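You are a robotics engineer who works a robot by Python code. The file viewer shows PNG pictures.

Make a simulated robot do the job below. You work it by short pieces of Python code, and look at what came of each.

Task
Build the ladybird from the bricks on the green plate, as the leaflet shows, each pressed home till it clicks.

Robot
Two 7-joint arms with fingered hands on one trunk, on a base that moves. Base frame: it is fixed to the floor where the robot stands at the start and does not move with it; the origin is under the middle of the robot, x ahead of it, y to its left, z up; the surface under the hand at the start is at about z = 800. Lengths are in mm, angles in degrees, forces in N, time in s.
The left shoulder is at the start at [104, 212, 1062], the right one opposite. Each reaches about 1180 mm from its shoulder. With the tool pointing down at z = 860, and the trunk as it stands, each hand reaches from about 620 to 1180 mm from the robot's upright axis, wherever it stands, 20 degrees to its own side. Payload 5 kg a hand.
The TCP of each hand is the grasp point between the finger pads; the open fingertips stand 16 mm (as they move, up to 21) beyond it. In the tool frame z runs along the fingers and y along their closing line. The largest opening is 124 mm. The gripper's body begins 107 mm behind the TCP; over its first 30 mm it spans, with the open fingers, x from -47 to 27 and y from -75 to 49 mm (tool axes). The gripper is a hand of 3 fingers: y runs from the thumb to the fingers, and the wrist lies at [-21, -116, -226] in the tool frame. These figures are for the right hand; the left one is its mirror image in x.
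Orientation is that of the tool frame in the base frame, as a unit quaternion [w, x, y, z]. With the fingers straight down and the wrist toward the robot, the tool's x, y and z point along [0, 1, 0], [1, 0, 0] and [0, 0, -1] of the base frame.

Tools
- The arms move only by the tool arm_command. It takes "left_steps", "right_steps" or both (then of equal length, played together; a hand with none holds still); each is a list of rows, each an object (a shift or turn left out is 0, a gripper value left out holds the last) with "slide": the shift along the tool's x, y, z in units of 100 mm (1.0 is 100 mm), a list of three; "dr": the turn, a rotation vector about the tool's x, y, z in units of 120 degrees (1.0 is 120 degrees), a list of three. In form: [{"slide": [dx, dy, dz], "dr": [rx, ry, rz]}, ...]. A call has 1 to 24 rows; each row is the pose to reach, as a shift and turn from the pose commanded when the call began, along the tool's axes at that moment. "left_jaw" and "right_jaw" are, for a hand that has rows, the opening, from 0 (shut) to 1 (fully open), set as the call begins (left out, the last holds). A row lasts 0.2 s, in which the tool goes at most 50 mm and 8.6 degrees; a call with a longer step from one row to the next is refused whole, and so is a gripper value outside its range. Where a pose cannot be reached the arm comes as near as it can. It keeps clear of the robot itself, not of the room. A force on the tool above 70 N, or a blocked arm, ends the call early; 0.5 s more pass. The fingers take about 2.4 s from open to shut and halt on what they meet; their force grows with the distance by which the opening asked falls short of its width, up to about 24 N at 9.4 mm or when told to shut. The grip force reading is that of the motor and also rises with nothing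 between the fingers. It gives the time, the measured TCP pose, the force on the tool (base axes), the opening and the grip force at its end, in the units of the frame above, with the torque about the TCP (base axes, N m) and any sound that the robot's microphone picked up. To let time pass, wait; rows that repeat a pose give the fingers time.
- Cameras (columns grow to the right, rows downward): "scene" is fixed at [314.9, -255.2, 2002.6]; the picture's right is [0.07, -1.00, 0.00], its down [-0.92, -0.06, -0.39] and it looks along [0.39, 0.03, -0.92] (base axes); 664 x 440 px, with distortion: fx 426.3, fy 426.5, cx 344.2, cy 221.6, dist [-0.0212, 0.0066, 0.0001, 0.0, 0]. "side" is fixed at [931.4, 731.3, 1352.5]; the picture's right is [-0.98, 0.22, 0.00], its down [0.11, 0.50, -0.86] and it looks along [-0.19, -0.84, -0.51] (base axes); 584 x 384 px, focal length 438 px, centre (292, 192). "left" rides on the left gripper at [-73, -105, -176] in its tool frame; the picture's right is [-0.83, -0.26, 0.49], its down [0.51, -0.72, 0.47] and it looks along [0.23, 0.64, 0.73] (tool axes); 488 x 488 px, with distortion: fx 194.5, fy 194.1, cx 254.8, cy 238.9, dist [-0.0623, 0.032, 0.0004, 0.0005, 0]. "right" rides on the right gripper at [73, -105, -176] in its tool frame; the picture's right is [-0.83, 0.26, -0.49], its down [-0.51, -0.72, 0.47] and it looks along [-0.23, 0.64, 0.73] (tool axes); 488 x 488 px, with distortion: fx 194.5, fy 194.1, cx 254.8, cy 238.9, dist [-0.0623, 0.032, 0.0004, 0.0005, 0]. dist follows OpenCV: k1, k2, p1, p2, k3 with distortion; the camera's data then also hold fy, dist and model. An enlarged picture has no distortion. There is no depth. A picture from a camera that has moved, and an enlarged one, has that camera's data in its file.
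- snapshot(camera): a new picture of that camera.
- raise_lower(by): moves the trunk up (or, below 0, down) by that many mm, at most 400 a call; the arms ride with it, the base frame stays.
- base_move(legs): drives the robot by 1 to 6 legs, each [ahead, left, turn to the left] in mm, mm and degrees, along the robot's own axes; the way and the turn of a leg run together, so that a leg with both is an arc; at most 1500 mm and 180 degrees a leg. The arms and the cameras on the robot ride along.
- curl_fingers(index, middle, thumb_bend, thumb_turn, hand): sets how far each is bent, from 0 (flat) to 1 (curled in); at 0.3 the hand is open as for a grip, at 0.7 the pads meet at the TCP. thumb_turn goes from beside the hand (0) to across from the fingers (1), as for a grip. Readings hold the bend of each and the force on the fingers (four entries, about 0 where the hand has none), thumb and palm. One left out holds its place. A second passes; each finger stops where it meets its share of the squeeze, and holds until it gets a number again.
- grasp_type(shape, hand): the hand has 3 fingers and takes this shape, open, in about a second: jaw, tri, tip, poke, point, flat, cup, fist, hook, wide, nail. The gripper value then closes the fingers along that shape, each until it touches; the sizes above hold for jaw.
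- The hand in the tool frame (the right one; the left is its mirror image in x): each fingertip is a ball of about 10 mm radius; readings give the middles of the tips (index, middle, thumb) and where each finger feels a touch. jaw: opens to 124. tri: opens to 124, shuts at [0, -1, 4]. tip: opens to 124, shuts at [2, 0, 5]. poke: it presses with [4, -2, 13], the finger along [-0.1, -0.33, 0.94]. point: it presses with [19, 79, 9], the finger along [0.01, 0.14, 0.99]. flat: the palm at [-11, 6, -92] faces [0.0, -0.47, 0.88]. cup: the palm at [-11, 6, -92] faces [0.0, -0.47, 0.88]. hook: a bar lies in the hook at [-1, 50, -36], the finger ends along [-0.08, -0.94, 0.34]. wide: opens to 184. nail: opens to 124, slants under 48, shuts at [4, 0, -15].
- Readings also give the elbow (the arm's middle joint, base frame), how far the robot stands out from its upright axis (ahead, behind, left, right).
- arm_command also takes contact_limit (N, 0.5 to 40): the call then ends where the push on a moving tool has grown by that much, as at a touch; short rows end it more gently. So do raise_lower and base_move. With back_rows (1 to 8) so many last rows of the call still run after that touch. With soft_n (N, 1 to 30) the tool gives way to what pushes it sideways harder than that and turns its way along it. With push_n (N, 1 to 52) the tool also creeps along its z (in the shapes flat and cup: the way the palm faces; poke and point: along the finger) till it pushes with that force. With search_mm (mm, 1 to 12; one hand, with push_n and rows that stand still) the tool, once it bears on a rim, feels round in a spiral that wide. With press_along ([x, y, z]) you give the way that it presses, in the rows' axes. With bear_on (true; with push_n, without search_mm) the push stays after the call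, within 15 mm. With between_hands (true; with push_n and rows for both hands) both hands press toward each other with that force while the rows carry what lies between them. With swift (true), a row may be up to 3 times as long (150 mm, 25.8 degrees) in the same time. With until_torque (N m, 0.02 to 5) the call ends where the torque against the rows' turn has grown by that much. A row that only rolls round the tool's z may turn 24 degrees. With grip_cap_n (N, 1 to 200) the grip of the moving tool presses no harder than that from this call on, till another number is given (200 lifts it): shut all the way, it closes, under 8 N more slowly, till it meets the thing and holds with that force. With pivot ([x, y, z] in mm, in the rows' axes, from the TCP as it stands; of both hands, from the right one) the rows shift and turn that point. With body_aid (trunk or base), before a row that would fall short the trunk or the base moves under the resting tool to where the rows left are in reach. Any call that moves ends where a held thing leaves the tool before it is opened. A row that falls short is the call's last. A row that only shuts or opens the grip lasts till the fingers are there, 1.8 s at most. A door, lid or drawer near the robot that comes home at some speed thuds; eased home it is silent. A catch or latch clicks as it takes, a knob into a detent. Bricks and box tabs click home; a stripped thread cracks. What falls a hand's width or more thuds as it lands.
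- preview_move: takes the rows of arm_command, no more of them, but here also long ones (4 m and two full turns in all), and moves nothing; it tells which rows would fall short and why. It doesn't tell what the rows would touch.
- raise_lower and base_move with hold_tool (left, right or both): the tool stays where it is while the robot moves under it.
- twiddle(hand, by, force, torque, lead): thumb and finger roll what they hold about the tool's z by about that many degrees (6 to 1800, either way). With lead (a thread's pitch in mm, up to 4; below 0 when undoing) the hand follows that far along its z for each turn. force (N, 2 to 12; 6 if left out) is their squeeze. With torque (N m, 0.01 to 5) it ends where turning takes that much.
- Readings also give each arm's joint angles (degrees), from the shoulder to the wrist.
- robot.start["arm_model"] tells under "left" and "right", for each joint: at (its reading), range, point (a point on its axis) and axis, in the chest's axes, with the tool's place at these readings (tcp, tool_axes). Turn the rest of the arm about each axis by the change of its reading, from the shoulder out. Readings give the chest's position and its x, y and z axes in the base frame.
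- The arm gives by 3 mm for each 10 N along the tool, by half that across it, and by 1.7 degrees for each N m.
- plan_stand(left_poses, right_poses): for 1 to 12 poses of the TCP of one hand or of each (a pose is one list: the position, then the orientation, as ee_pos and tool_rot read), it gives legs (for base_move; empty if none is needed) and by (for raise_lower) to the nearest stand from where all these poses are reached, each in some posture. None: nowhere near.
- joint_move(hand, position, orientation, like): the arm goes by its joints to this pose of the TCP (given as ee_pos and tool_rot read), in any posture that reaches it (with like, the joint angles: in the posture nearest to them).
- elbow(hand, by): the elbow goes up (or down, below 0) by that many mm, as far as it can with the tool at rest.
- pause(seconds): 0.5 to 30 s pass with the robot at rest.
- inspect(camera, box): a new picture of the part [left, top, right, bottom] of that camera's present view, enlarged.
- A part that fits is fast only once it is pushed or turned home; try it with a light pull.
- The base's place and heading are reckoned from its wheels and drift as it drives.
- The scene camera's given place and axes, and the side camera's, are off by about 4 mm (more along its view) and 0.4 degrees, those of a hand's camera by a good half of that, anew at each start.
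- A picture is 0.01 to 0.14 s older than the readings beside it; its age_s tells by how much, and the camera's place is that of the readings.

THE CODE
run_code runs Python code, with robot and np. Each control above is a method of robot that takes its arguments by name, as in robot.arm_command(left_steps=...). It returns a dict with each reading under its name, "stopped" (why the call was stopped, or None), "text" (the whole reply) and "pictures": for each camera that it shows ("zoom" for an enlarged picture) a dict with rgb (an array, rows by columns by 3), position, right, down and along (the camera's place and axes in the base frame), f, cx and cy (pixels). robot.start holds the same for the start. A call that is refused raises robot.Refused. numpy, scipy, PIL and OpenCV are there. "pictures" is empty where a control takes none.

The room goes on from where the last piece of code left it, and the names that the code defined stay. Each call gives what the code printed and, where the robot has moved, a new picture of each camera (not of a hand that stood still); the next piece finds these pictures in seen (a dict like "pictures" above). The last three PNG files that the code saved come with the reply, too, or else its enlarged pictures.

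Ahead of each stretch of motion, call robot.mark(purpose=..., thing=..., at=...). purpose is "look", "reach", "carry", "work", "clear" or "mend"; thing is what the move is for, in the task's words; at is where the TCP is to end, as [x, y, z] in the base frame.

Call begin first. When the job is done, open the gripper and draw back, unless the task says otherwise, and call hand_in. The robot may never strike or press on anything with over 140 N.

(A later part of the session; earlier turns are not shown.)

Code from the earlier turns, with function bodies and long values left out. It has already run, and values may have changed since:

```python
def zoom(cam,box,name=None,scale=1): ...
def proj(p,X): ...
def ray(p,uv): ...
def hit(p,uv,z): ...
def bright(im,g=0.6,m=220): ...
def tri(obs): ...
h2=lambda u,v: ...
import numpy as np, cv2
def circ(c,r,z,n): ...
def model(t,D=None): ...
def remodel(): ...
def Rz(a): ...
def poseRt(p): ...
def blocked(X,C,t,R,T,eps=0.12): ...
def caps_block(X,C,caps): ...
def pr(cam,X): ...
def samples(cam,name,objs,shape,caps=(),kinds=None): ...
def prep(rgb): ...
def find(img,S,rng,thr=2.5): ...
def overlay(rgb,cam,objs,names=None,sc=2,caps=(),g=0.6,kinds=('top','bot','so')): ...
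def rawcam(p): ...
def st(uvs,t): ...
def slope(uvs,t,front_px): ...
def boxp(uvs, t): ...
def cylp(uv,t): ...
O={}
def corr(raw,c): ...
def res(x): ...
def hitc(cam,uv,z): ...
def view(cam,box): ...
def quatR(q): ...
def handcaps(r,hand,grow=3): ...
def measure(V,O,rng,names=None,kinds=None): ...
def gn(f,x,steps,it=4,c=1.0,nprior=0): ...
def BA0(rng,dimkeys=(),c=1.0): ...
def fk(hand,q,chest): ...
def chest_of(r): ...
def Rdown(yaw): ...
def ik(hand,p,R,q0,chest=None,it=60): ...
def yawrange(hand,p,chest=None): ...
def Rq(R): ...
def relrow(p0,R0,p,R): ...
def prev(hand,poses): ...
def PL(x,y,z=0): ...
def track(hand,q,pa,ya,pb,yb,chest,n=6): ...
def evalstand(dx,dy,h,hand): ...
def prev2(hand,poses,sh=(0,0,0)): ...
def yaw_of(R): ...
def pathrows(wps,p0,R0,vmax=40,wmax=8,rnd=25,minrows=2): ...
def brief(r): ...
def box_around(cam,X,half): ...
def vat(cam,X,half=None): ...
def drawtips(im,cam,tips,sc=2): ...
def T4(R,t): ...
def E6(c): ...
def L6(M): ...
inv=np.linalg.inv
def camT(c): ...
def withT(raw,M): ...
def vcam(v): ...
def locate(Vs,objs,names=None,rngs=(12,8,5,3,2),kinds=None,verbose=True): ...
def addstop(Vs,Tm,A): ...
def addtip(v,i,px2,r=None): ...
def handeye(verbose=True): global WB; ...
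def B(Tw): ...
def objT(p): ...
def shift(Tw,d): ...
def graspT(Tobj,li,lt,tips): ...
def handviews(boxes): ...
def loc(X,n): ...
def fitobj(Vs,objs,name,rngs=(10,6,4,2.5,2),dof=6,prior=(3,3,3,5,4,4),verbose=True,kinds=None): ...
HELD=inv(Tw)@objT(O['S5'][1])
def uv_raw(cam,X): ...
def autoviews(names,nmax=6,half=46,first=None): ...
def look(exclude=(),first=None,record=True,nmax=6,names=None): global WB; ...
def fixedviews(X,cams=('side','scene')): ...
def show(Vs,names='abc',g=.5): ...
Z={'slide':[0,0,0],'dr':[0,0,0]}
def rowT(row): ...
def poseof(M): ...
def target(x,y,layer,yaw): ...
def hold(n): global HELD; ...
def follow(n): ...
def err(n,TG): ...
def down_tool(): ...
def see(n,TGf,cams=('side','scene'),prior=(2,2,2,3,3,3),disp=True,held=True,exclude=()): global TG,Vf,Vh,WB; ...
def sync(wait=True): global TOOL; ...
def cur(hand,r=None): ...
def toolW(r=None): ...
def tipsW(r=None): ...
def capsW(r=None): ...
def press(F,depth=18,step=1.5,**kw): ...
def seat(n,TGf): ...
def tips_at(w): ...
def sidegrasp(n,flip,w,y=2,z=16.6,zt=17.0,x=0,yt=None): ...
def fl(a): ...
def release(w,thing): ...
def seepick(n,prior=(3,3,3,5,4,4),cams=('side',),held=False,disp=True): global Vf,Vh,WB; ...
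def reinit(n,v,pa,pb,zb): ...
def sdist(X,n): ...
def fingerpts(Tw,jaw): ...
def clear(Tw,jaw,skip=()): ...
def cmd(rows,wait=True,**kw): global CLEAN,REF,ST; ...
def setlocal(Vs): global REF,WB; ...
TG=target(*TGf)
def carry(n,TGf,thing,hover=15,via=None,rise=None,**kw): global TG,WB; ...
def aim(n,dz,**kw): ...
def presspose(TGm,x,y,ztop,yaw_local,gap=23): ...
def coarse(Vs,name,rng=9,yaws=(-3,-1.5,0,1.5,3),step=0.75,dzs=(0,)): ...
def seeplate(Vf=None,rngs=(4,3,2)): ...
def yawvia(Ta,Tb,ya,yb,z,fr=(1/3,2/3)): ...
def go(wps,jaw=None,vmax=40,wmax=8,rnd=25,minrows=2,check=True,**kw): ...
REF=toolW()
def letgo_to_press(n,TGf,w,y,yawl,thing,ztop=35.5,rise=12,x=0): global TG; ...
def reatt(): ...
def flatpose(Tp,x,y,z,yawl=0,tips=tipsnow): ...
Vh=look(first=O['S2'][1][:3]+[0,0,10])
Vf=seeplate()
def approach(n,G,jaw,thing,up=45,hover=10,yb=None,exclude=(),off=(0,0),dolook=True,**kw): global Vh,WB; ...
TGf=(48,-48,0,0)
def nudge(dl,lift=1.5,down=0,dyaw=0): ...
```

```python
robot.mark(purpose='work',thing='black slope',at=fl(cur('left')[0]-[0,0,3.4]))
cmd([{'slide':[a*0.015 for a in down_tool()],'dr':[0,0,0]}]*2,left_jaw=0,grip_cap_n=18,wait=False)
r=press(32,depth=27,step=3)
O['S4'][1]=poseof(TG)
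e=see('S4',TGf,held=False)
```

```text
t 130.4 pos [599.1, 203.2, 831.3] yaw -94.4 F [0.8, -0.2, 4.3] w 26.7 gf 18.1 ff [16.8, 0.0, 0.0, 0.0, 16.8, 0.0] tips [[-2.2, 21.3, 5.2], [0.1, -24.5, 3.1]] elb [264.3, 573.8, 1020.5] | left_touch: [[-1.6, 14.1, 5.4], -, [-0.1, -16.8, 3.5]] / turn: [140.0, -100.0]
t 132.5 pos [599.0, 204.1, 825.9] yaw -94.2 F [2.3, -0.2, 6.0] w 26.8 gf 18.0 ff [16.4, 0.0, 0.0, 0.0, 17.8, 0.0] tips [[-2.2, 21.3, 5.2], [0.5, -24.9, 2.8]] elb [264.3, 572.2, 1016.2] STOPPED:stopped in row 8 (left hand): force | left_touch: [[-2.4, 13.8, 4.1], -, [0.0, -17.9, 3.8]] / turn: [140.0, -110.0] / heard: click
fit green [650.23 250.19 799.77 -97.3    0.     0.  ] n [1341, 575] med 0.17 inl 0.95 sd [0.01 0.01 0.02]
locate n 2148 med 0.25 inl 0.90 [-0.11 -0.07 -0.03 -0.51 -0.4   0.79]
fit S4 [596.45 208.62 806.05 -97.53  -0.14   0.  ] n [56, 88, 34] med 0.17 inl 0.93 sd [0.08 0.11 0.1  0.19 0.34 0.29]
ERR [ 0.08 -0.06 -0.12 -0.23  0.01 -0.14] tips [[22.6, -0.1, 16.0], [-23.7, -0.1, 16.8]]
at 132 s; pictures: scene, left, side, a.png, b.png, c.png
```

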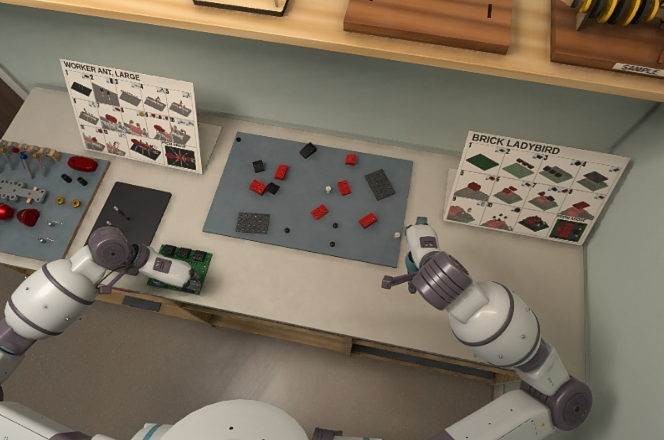

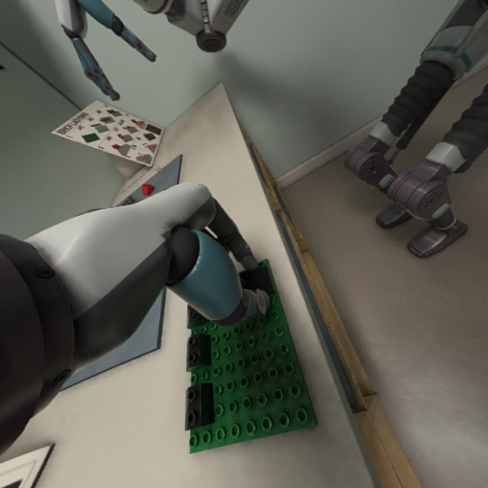

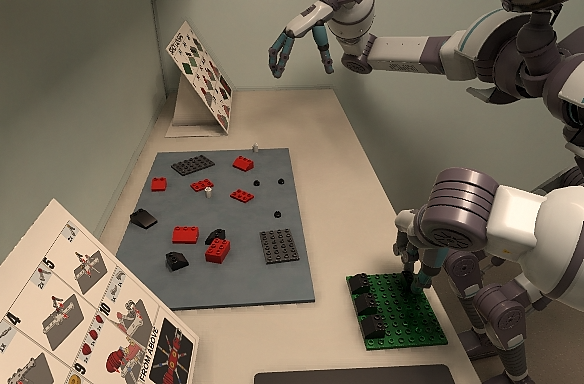

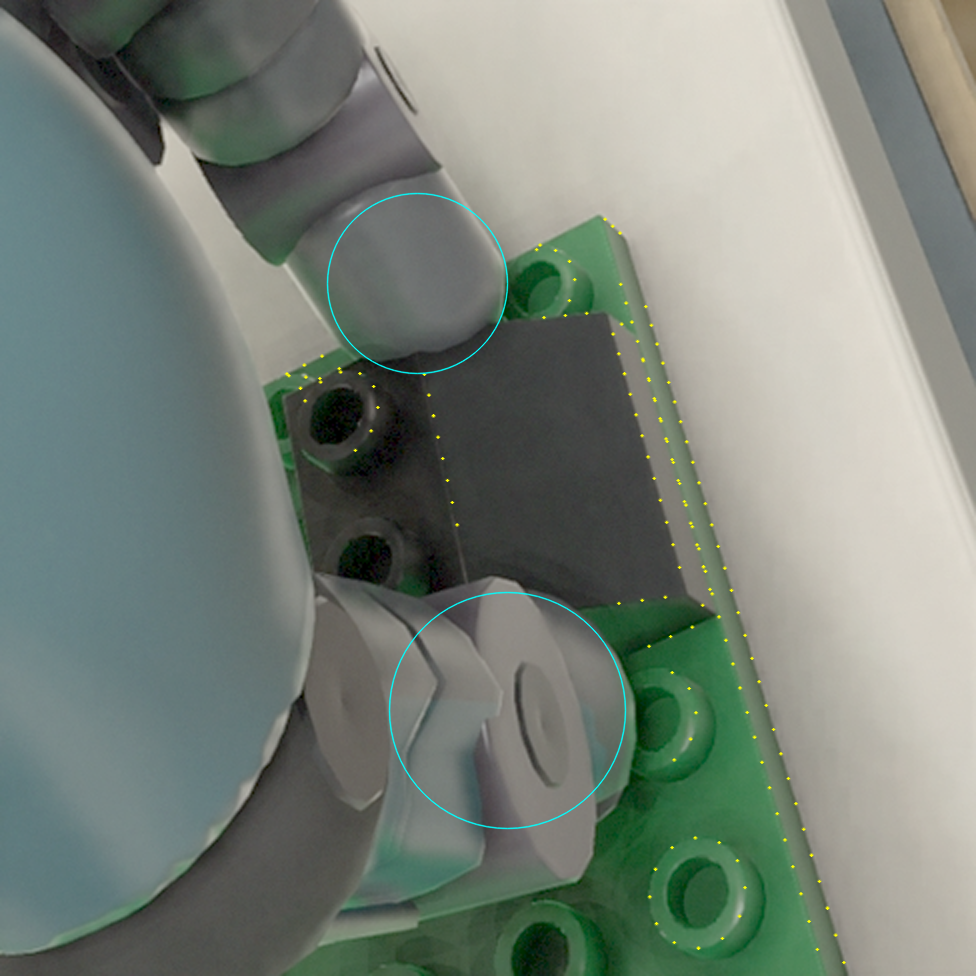

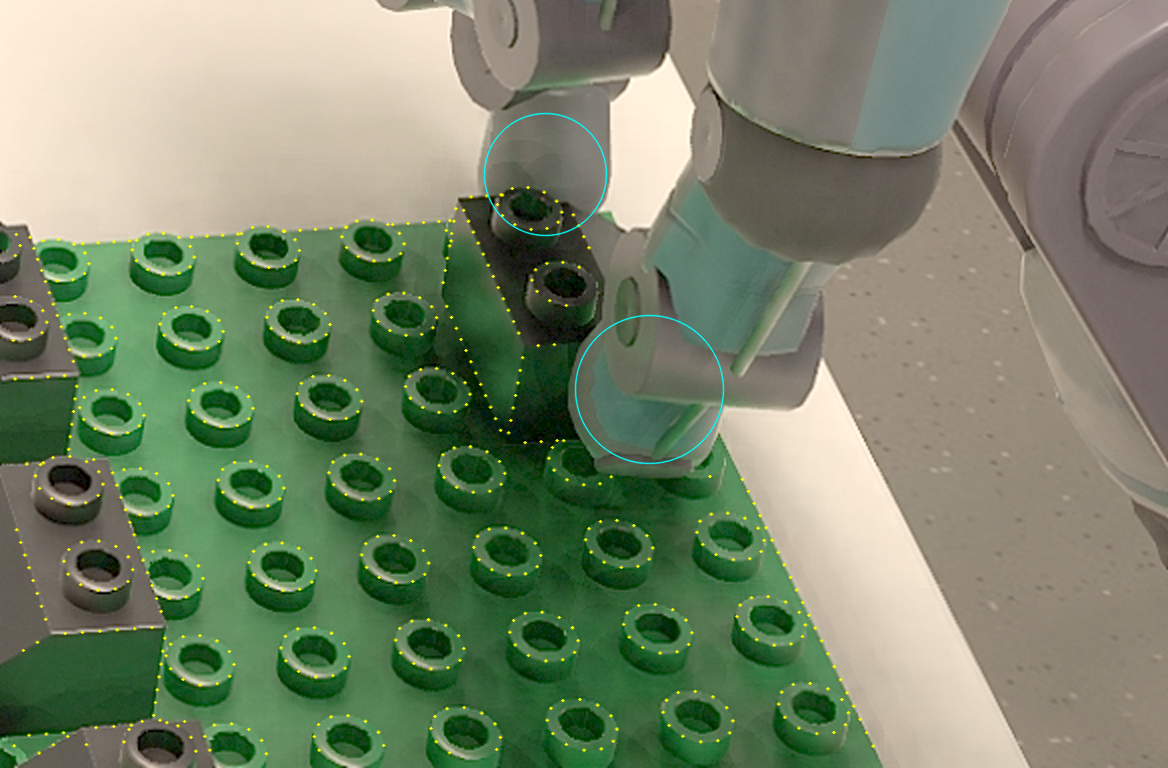

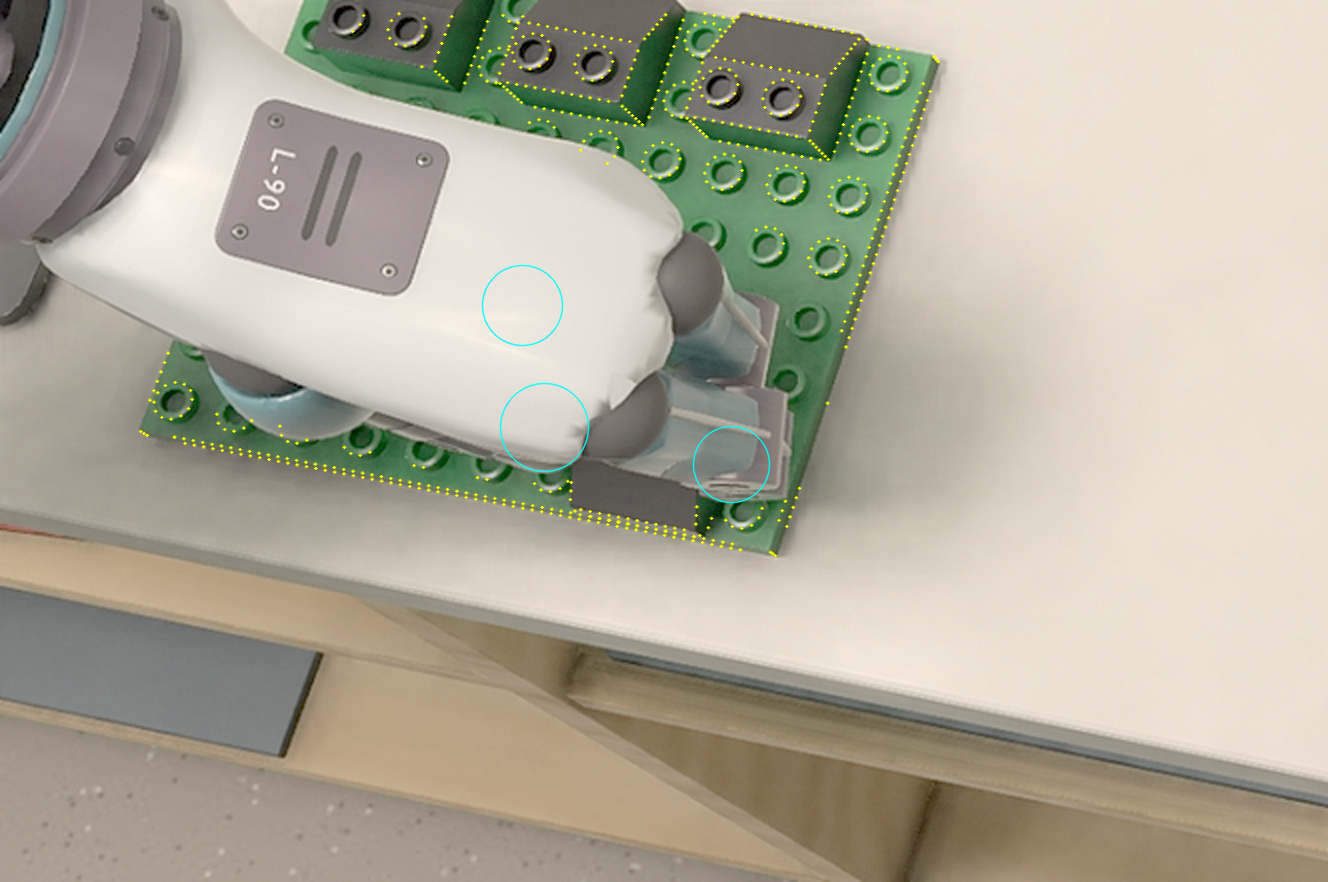

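```python
seat('S4',TGf)
def release(w,thing,up=2.0):
    robot.mark(purpose='clear',thing=thing,at=fl(cur('left')[0]+[0,0,40]))
    cmd([{'slide':[-a*up/100 for a in down_tool()],'dr':[0,0,0]}]*3,left_jaw=w/124,wait=False)
release(42,'black slope')
G=sidegrasp('S1',False,31.6,y=4,z=19,zt=17); print(yaw_of(G[:3,:3]),clear(G,42,skip=['S1']))
approach('S1',G,42,'black slope'); show([Vh[0]])
```

```text
t 133.5 pos [598.7, 203.8, 826.9] yaw -94.6 F [0.5, -0.8, -0.5] w 37.0 gf 0.1 ff [0.0, 0.0, 0.1, 0.0, 0.0, 0.0] tips [[-0.4, 26.7, 4.6], [1.2, -30.4, 2.9]] elb [266.5, 570.5, 1016.8] | left_mean force: [-0.21, -0.43, 1.86] / turn: [140.0, -110.0]
-67.18802221206448 {}
t 136.8 pos [1009.0, 58.6, 837.0] yaw -67.7 F [0.6, 0.2, 0.0] w 43.7 gf 0.0 ff [0.0, 0.0, 0.0, 0.1, 0.1, 0.0] tips [[-0.8, 30.7, 5.3], [-0.4, -32.0, 2.6]] elb [563.7, 324.1, 991.1] | turn: [40.0, -190.0]
fit green [650.19 250.19 799.77 -97.31   0.     0.  ] n [1386, 1897] med 0.16 inl 0.95 sd [0.01 0.01 0.01]
locate n 2919 med 0.26 inl 0.92 [ 0.13  0.01  0.05 -0.66  2.55 -0.15]
tips [[31.7, 4.3, 26.4], [-31.0, 3.3, 24.5]] to go [-0.17  1.06 -6.71]
at 137 s; pictures: scene, left, side, a.png
```

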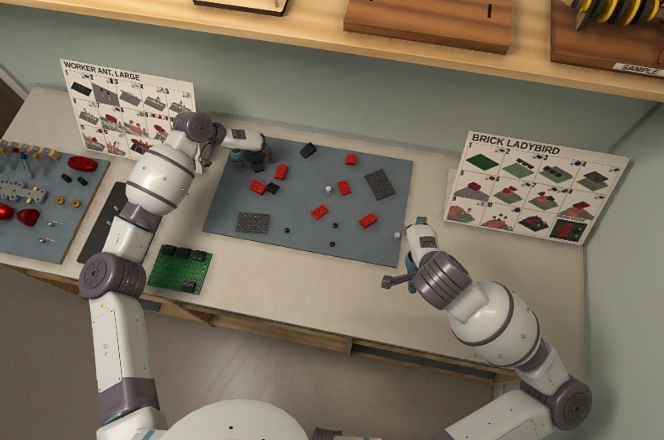

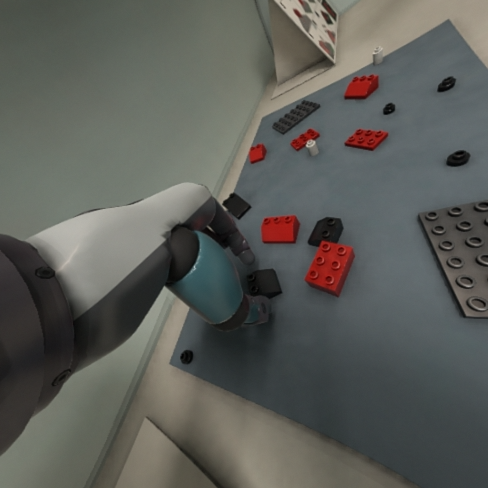

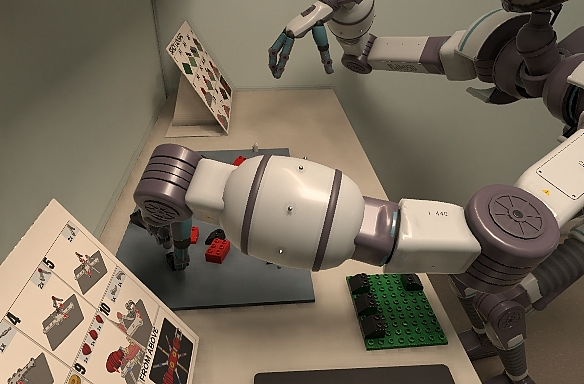

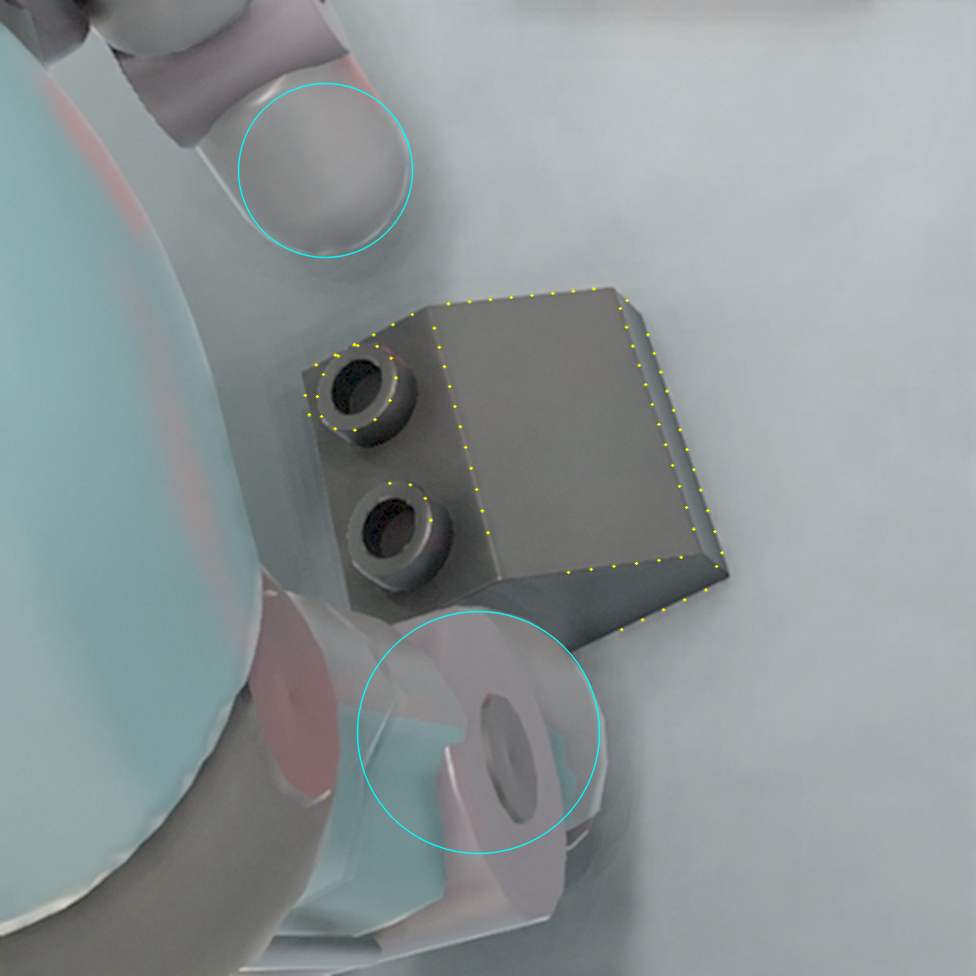

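```python
go([B(G)],vmax=8,check=False)
cmd([Z],left_jaw=25/124,grip_cap_n=4)
seepick('S1',disp=False); show([Vh[0]])
```

```text
t 137.7 pos [1007.6, 60.6, 831.4] yaw -66.7 F [0.4, -1.2, 0.7] w 43.7 gf 0.1 ff [0.0, 0.0, 0.0, 0.0, 0.0, 0.0] tips [[-0.8, 30.7, 5.3], [-0.4, -32.0, 2.6]] elb [561.1, 329.5, 990.6] | turn: [40.0, -190.0]
t 139.2 pos [1007.6, 60.7, 831.5] yaw -66.9 F [-0.3, 0.3, -0.5] w 28.9 gf 4.4 ff [3.3, 0.0, 0.1, 0.1, 3.2, 0.0] tips [[-2.5, 21.7, 4.7], [0.4, -26.6, 3.1]] elb [561.1, 329.5, 990.6] | left_mean force: [0.15, -0.04, 0.24] / left_touch: [[-1.3, 13.3, 4.7], -, [-0.2, -17.5, 4.2]] / turn: [40.0, -190.0]
locate n 2746 med 0.25 inl 0.92 [ 0.03  0.06  0.02 -1.04  1.1  -0.9 ]
fit S1 [1001.22   64.87  807.69  -69.83   -0.83   -0.13] n [79, 49] med 0.14 inl 0.89 sd [0.1  0.11 0.13 0.18 0.36 0.33]
tips [[23.3, 2.6, 19.3], [-25.1, 3.1, 18.5]]
at 139 s; pictures: scene, left, side, a.png
```

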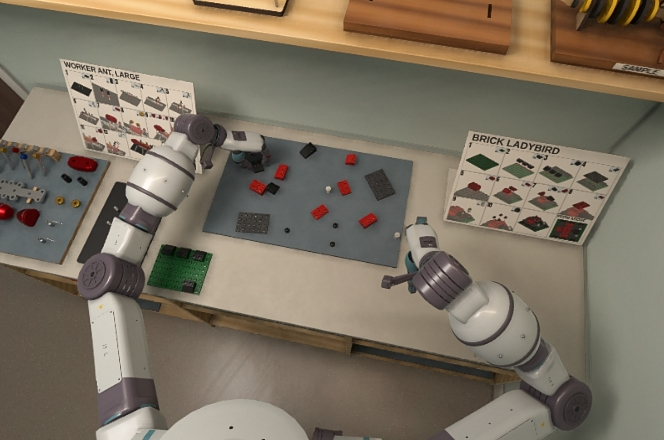

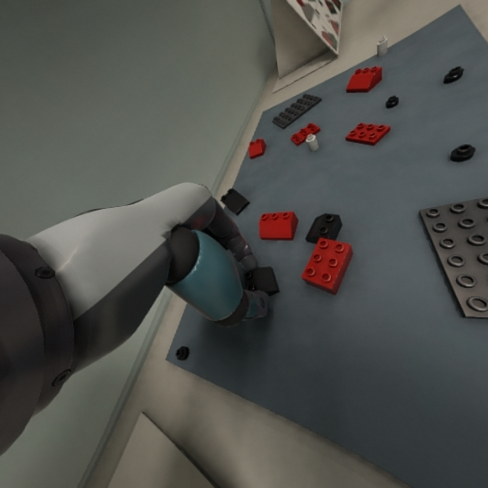

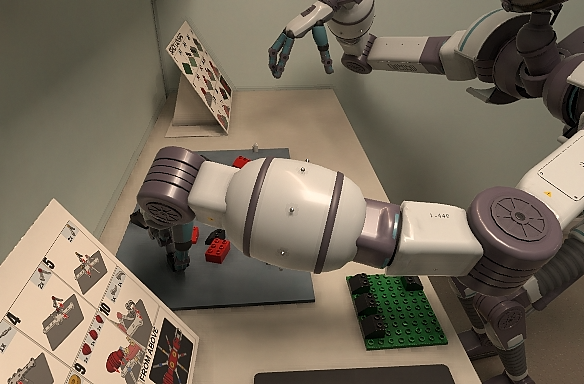

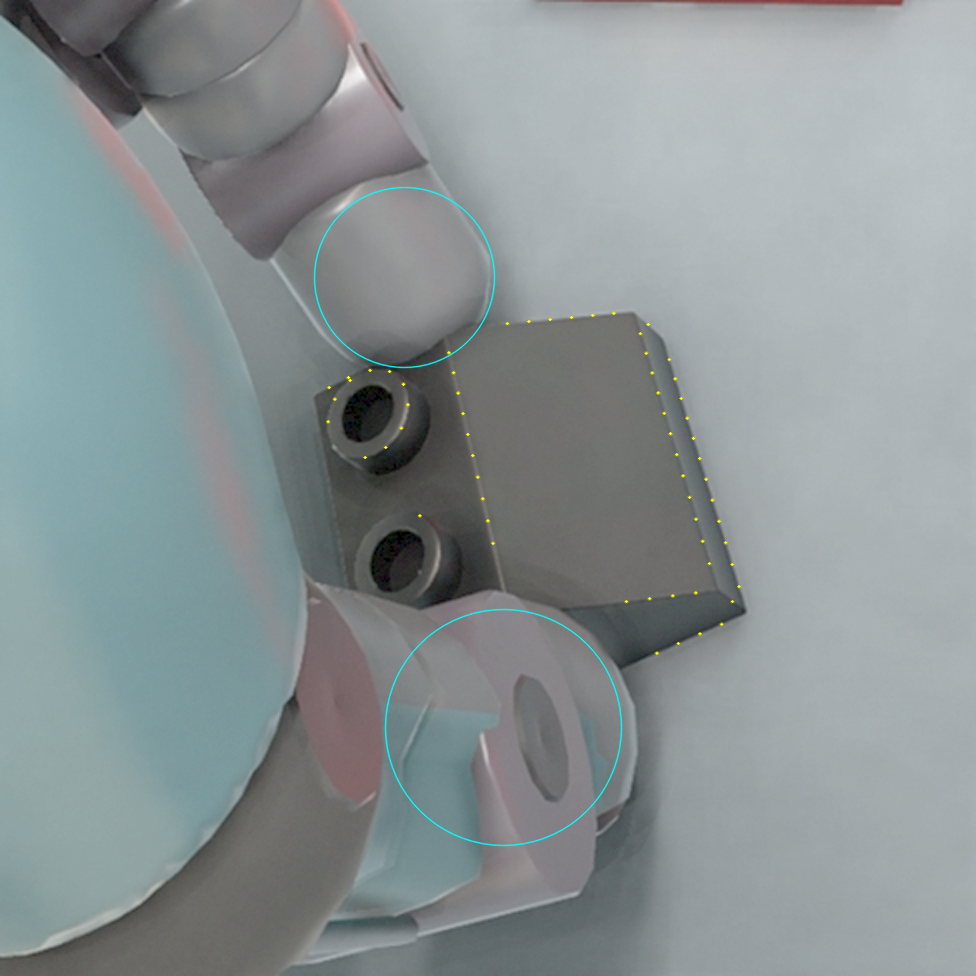

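```python
TGf=(0,-48,0,0)
r=carry('S1',TGf,'black slope',hover=13)
e=see('S1',TGf,prior=(3,3,3,3,3,3),disp=False); show([Vh[0],Vf[0]])
```

```text
t 142.6 pos [606.3, 246.5, 842.3] yaw -94.2 F [-0.1, 0.2, -0.9] w 29.0 gf 3.7 ff [3.1, 0.1, 0.0, 0.0, 3.1, 0.1] tips [[-2.5, 21.7, 4.7], [0.4, -26.6, 3.1]] elb [245.9, 577.9, 1025.7] | left_touch: [[-1.3, 13.6, 5.2], -, [0.3, -17.8, 3.7]] / turn: [130.0, -200.0]
fit green [650.2  250.19 799.77 -97.32   0.     0.  ] n [1257, 976] med 0.16 inl 0.94 sd [0.01 0.01 0.01]
locate n 1674 med 0.20 inl 0.92 [ 0.02  0.04  0.01  0.19 -0.65  0.08]
fit S1 [600.95 251.5  819.27 -97.27   0.11  -0.26] n [79, 87, 43] med 0.15 inl 0.95 sd [0.06 0.09 0.08 0.17 0.28 0.23]
ERR [ 4.98 -1.02 13.1   0.05  0.24  0.14] tips [[23.4, 2.7, 19.2], [-25.0, 3.0, 18.3]]
at 143 s; pictures: scene, left, side, a.png, b.png
```

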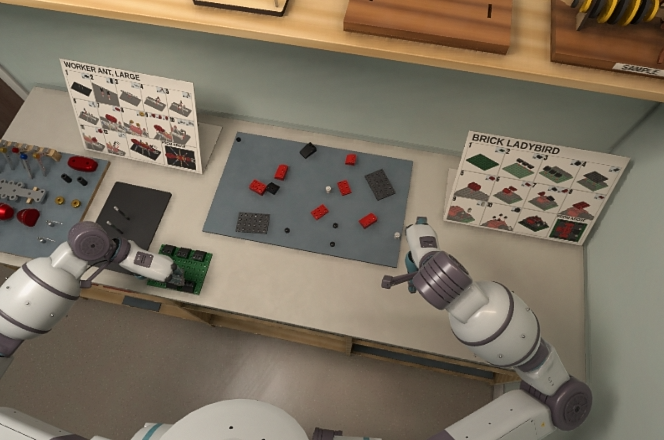

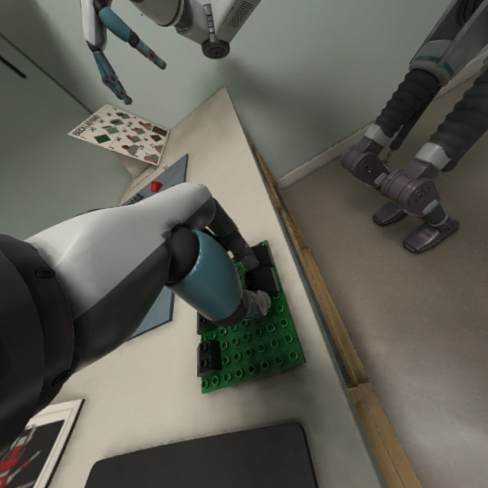

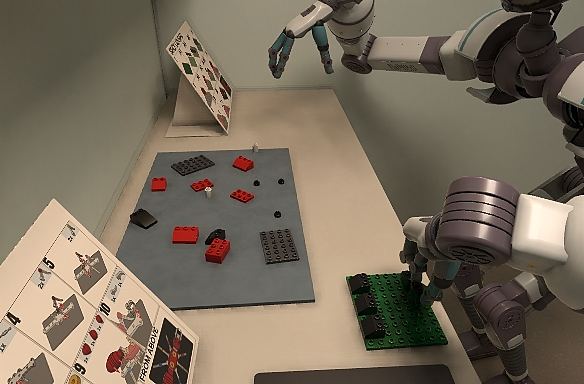

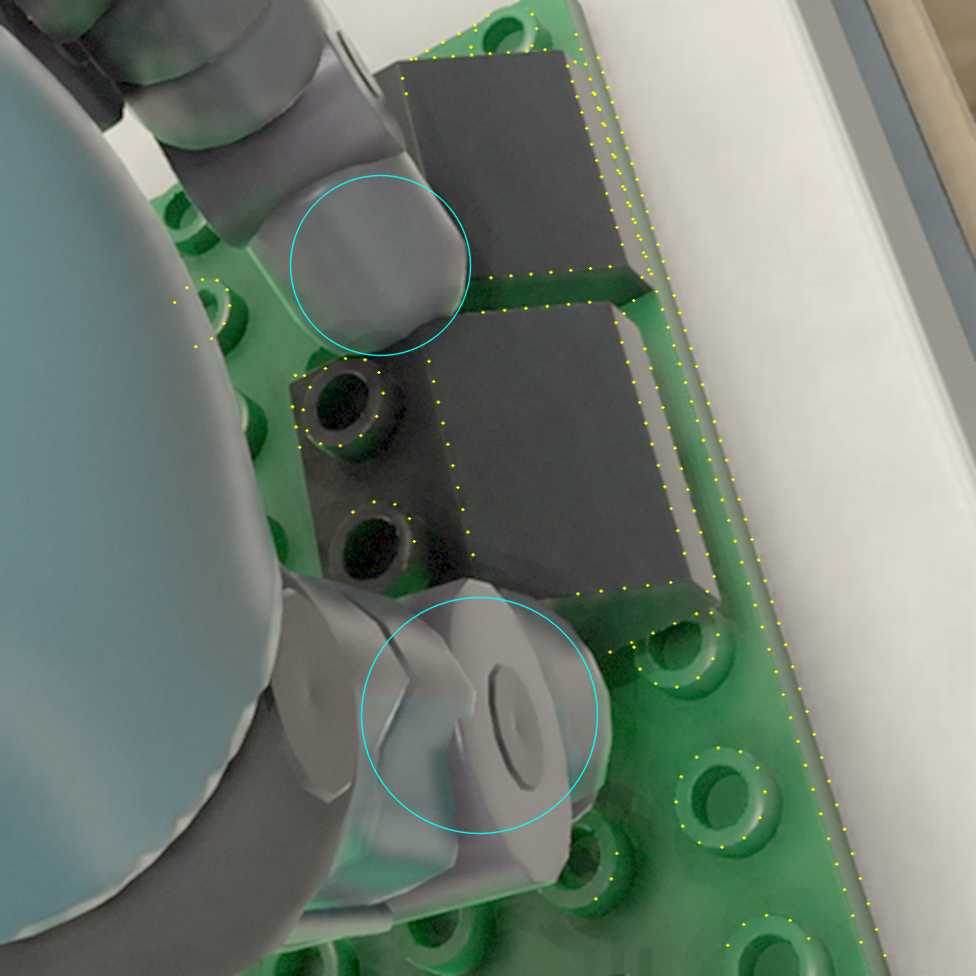

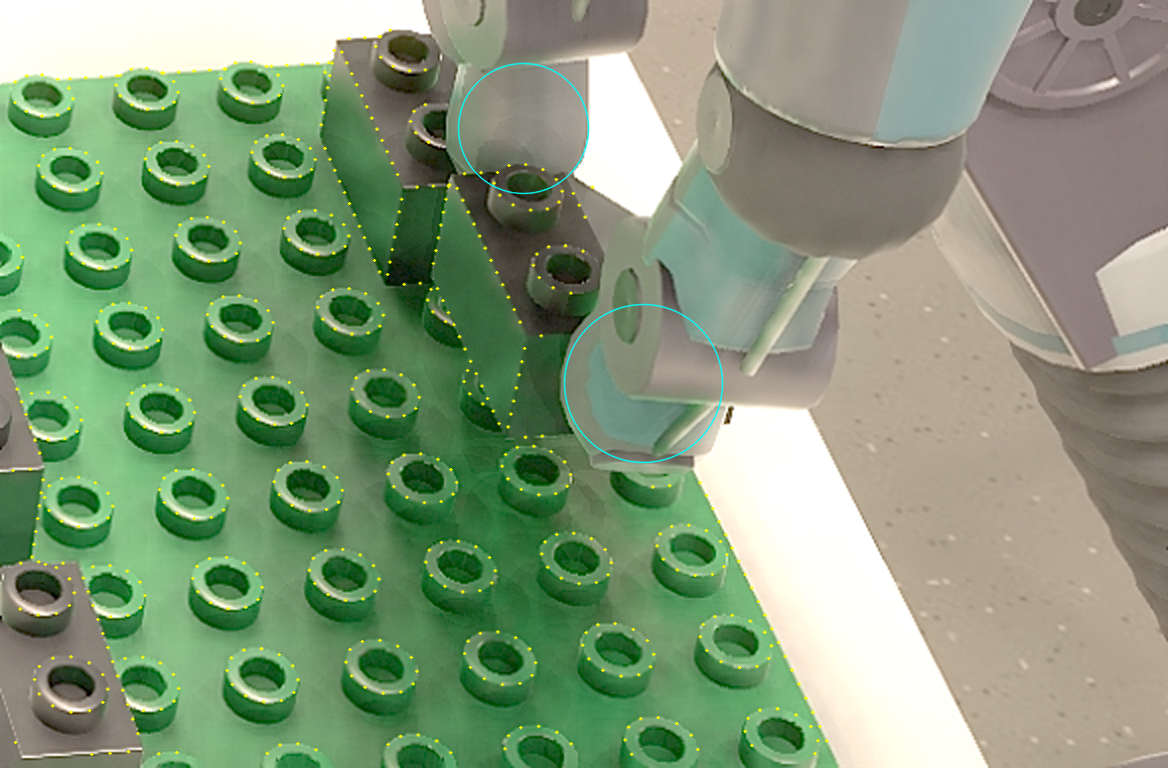

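```python
go([B(shift(TG,(0,0,11))@inv(HELD)),B(shift(TG,(0,0,7.2))@inv(HELD))],vmax=4,rnd=2,check=False)
e=see('S1',TGf,disp=False); show([Vh[0]])
```

```text
t 143.7 pos [608.9, 250.4, 838.4] yaw -94.0 F [-0.6, -0.3, 0.7] w 29.0 gf 3.5 ff [3.1, 0.0, 0.0, 0.0, 3.2, 0.0] tips [[-2.5, 21.7, 4.7], [0.4, -26.6, 3.1]] elb [244.7, 574.9, 1022.5] | left_touch: [[-0.8, 14.5, 4.7], -, [0.0, -17.7, 3.8]] / turn: [130.0, -200.0]
fit green [650.2  250.19 799.77 -97.32   0.     0.  ] n [1221, 1008] med 0.17 inl 0.93 sd [0.01 0.01 0.01]
locate n 1138 med 0.19 inl 0.92 [ 0.11 -0.02 -0.    0.43  0.14  0.91]
fit S1 [601.9  256.69 814.01 -97.34  -0.01   0.29] n [80, 88, 45] med 0.15 inl 0.89 sd [0.06 0.11 0.09 0.18 0.32 0.24]
ERR [-0.29 -0.74  7.84 -0.01 -0.29 -0.04] tips [[23.3, 2.6, 19.3], [-25.1, 2.9, 18.5]]
at 144 s; pictures: scene, left, side, a.png
```

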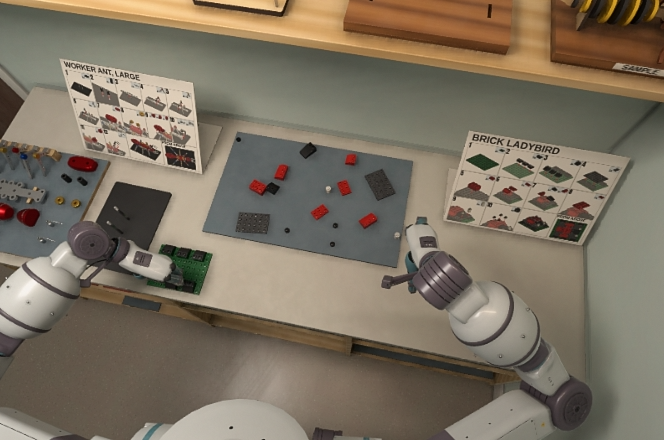

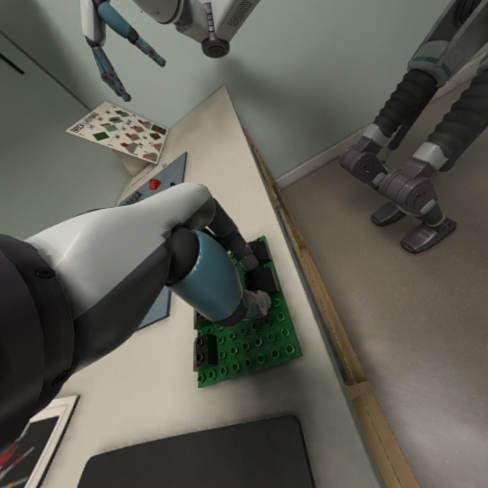

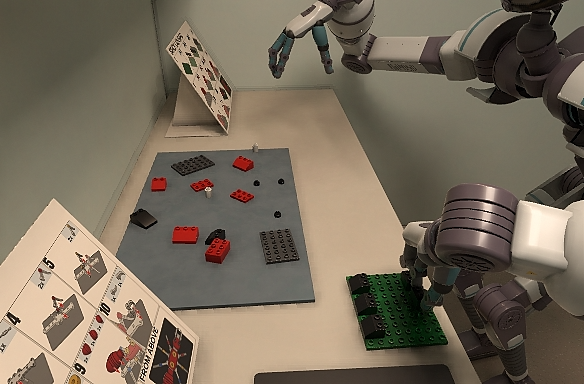

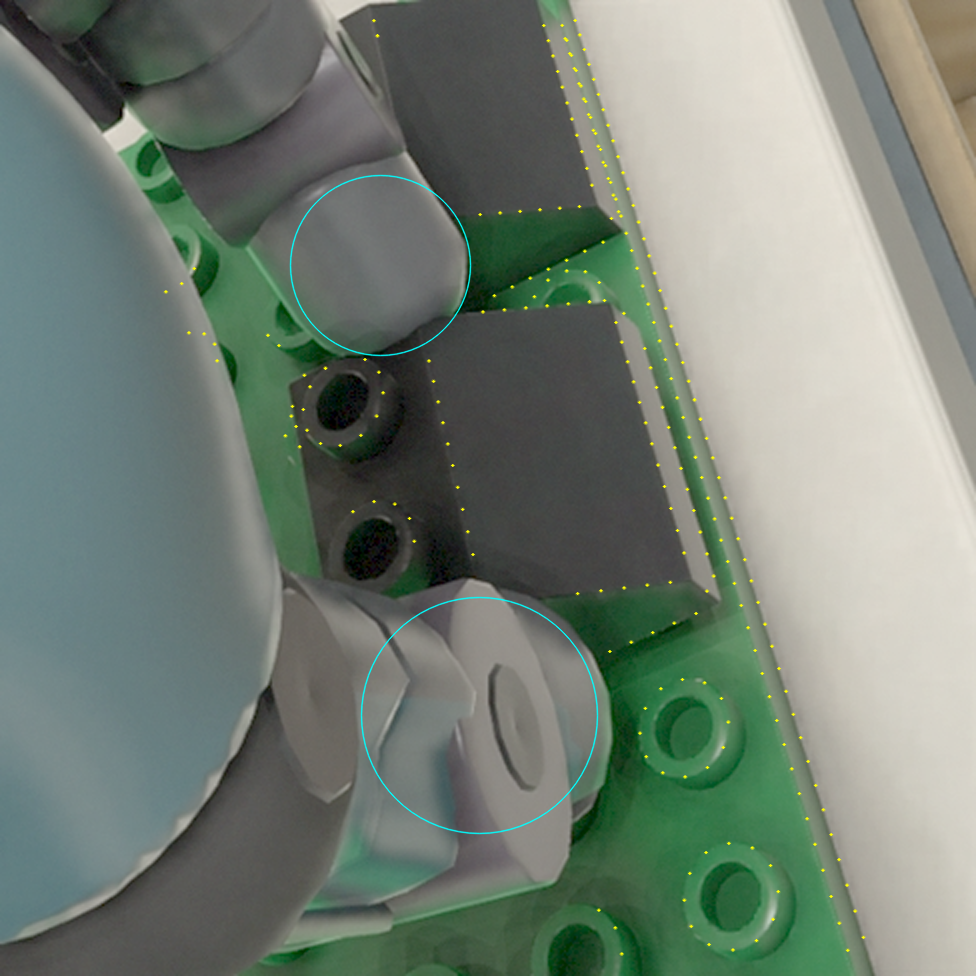

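```python
aim('S1',6.8,minrows=1)
P=letgo_to_press('S1',TGf,35,-2,0,'black slope')
O['S1'][1]=poseof(shift(TG,(0,0,3.3)))
e=see('S1',TGf,held=False,disp=False); show([Vh[0],Vf[0]])
```

```text
t 144.3 pos [608.5, 249.7, 836.6] yaw -94.1 F [0.2, 0.7, 0.7] w 29.0 gf 4.2 ff [3.0, 0.1, 0.0, 0.1, 3.1, 0.1] tips [[-2.5, 21.7, 4.7], [0.4, -26.6, 3.1]] elb [244.1, 575.5, 1024.5] | left_touch: [[-1.2, 14.0, 5.1], -, [0.4, -17.8, 3.9]] / turn: [130.0, -200.0]
t 145.5 pos [608.5, 249.6, 836.9] yaw -94.1 F [0.7, 0.1, -0.3] w 33.0 gf 0.0 ff [0.4, 0.1, 0.0, 0.1, 0.1, 0.1] tips [[-2.1, 23.9, 5.1], [-0.2, -28.5, 3.2]] elb [244.1, 575.5, 1024.5] | left_mean force: [0.23, 0.14, -0.1] / turn: [130.0, -200.0]
t 146.6 pos [609.5, 249.8, 849.5] yaw -94.1 F [-0.3, -0.2, -0.2] w 35.3 gf 0.0 ff [0.0, 0.0, 0.0, 0.0, 0.0, 0.0] tips [[-1.0, 27.3, 5.4], [-0.2, -28.5, 3.2]] elb [247.0, 574.1, 1027.7] | turn: [130.0, -200.0]
fit green [650.08 249.43 799.77 -97.06   0.     0.  ] n [1212, 1028] med 0.16 inl 0.93 sd [0.01 0.01 0.01]
locate n 1214 med 0.20 inl 0.93 [-0.06 -0.06  0.04  0.54  1.01 -0.41]
fit S1 [602.43 255.31 809.67 -97.04   0.41  -0.68] n [92, 107, 60] med 0.19 inl 0.89 sd [0.06 0.1  0.08 0.18 0.3  0.23]
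ERR [ 0.02 -0.01  3.5   0.02  0.63  0.49] tips [[27.5, 5.4, 34.9], [-28.3, 3.4, 34.0]]
at 147 s; pictures: scene, left, side, a.png, b.png
```

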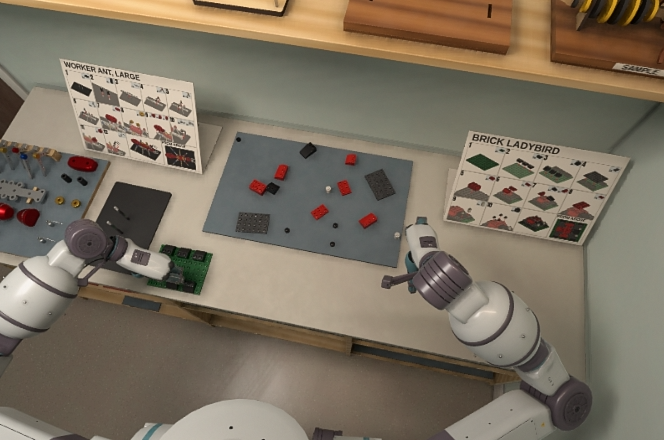

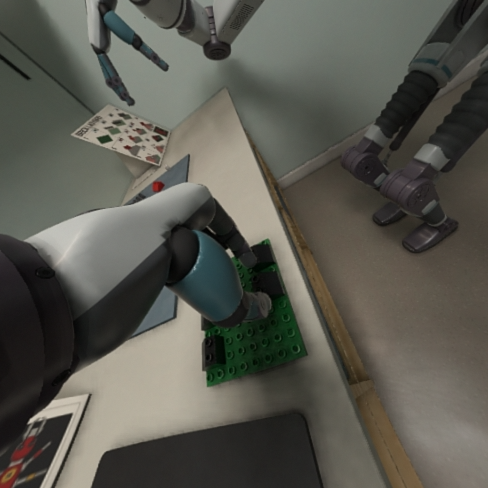

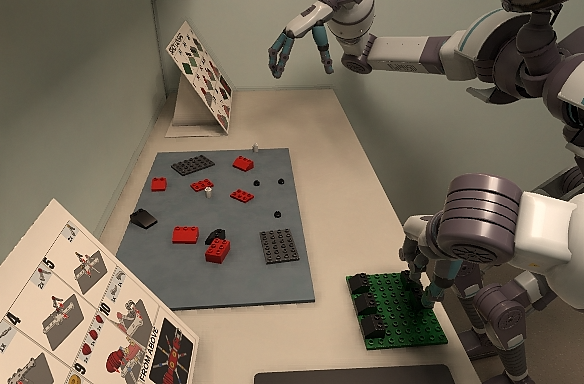

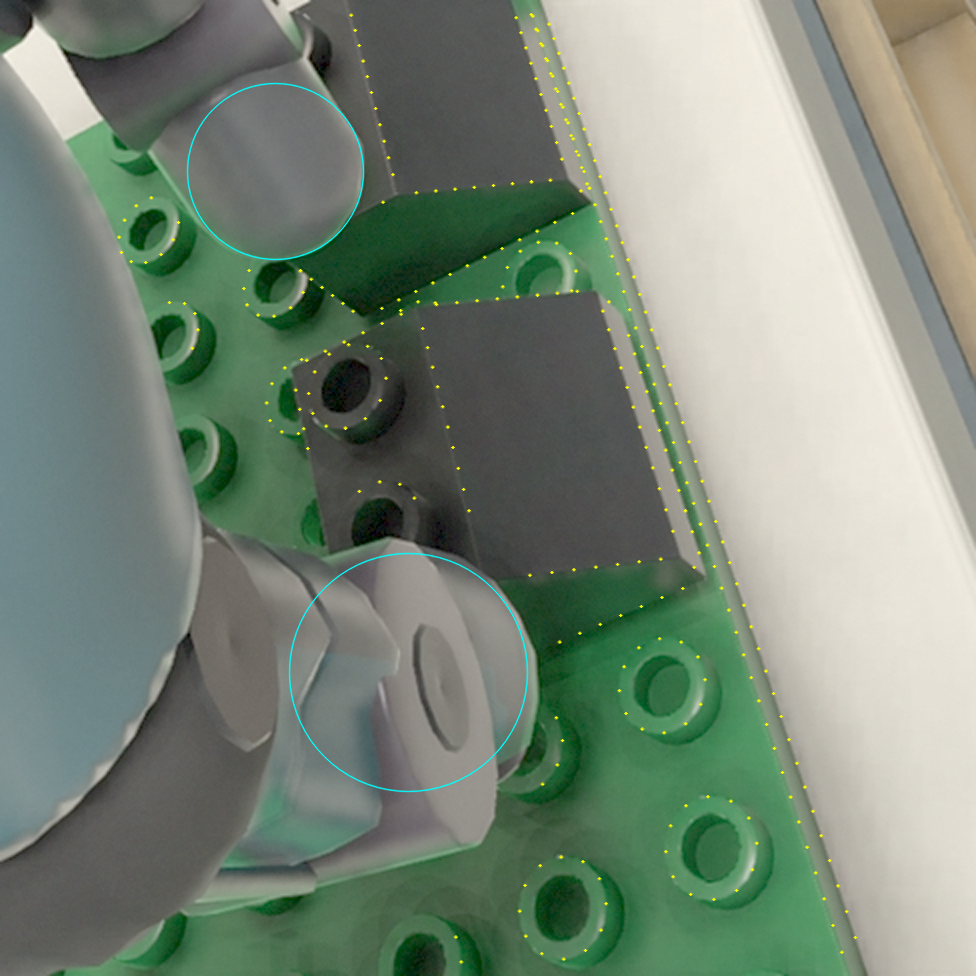

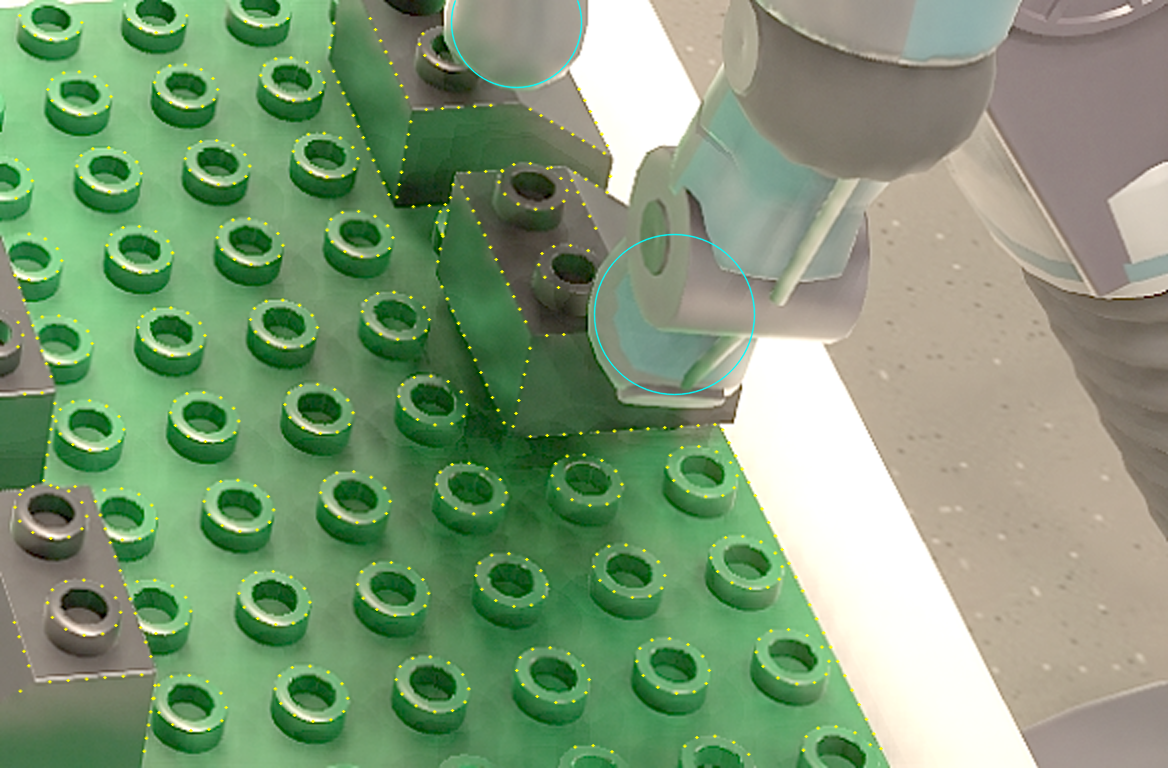

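```python
SHUT=(np.array([-4.1,5.5,5.1]),np.array([0.8,-11.,4.1]))
def presspose(TGm,x,y,ztop,yaw_local): return flatpose(TGm,x,y,ztop,yaw_local,SHUT)
P=presspose(TG,0,-2,37.5,0)
go([B(P)],jaw=2/124,vmax=3,minrows=7,check=False)
Vh=look(first=O['S1'][1][:3]+[0,0,15]); print('tips',loc(tipsW(),'S1')[[0,2]].round(1).tolist()); show([Vh[0]])
```

```text
t 148.5 pos [604.8, 248.4, 849.8] yaw -80.6 F [-0.3, -0.7, 0.0] w 0.0 gf 3.9 ff [0.0, 0.1, 0.1, 0.0, 0.1, 0.0] tips [[-4.1, 6.7, 6.7], [0.3, -10.0, 3.9]] elb [217.4, 584.7, 1039.4] | turn: [150.0, -190.0]
locate n 2690 med 0.24 inl 0.88 [-0.02  0.02  0.01  0.48  0.19 -0.06]
tips [[10.0, -2.5, 33.1], [-7.3, -3.0, 35.4]]
at 149 s; pictures: scene, left, side, a.png
```

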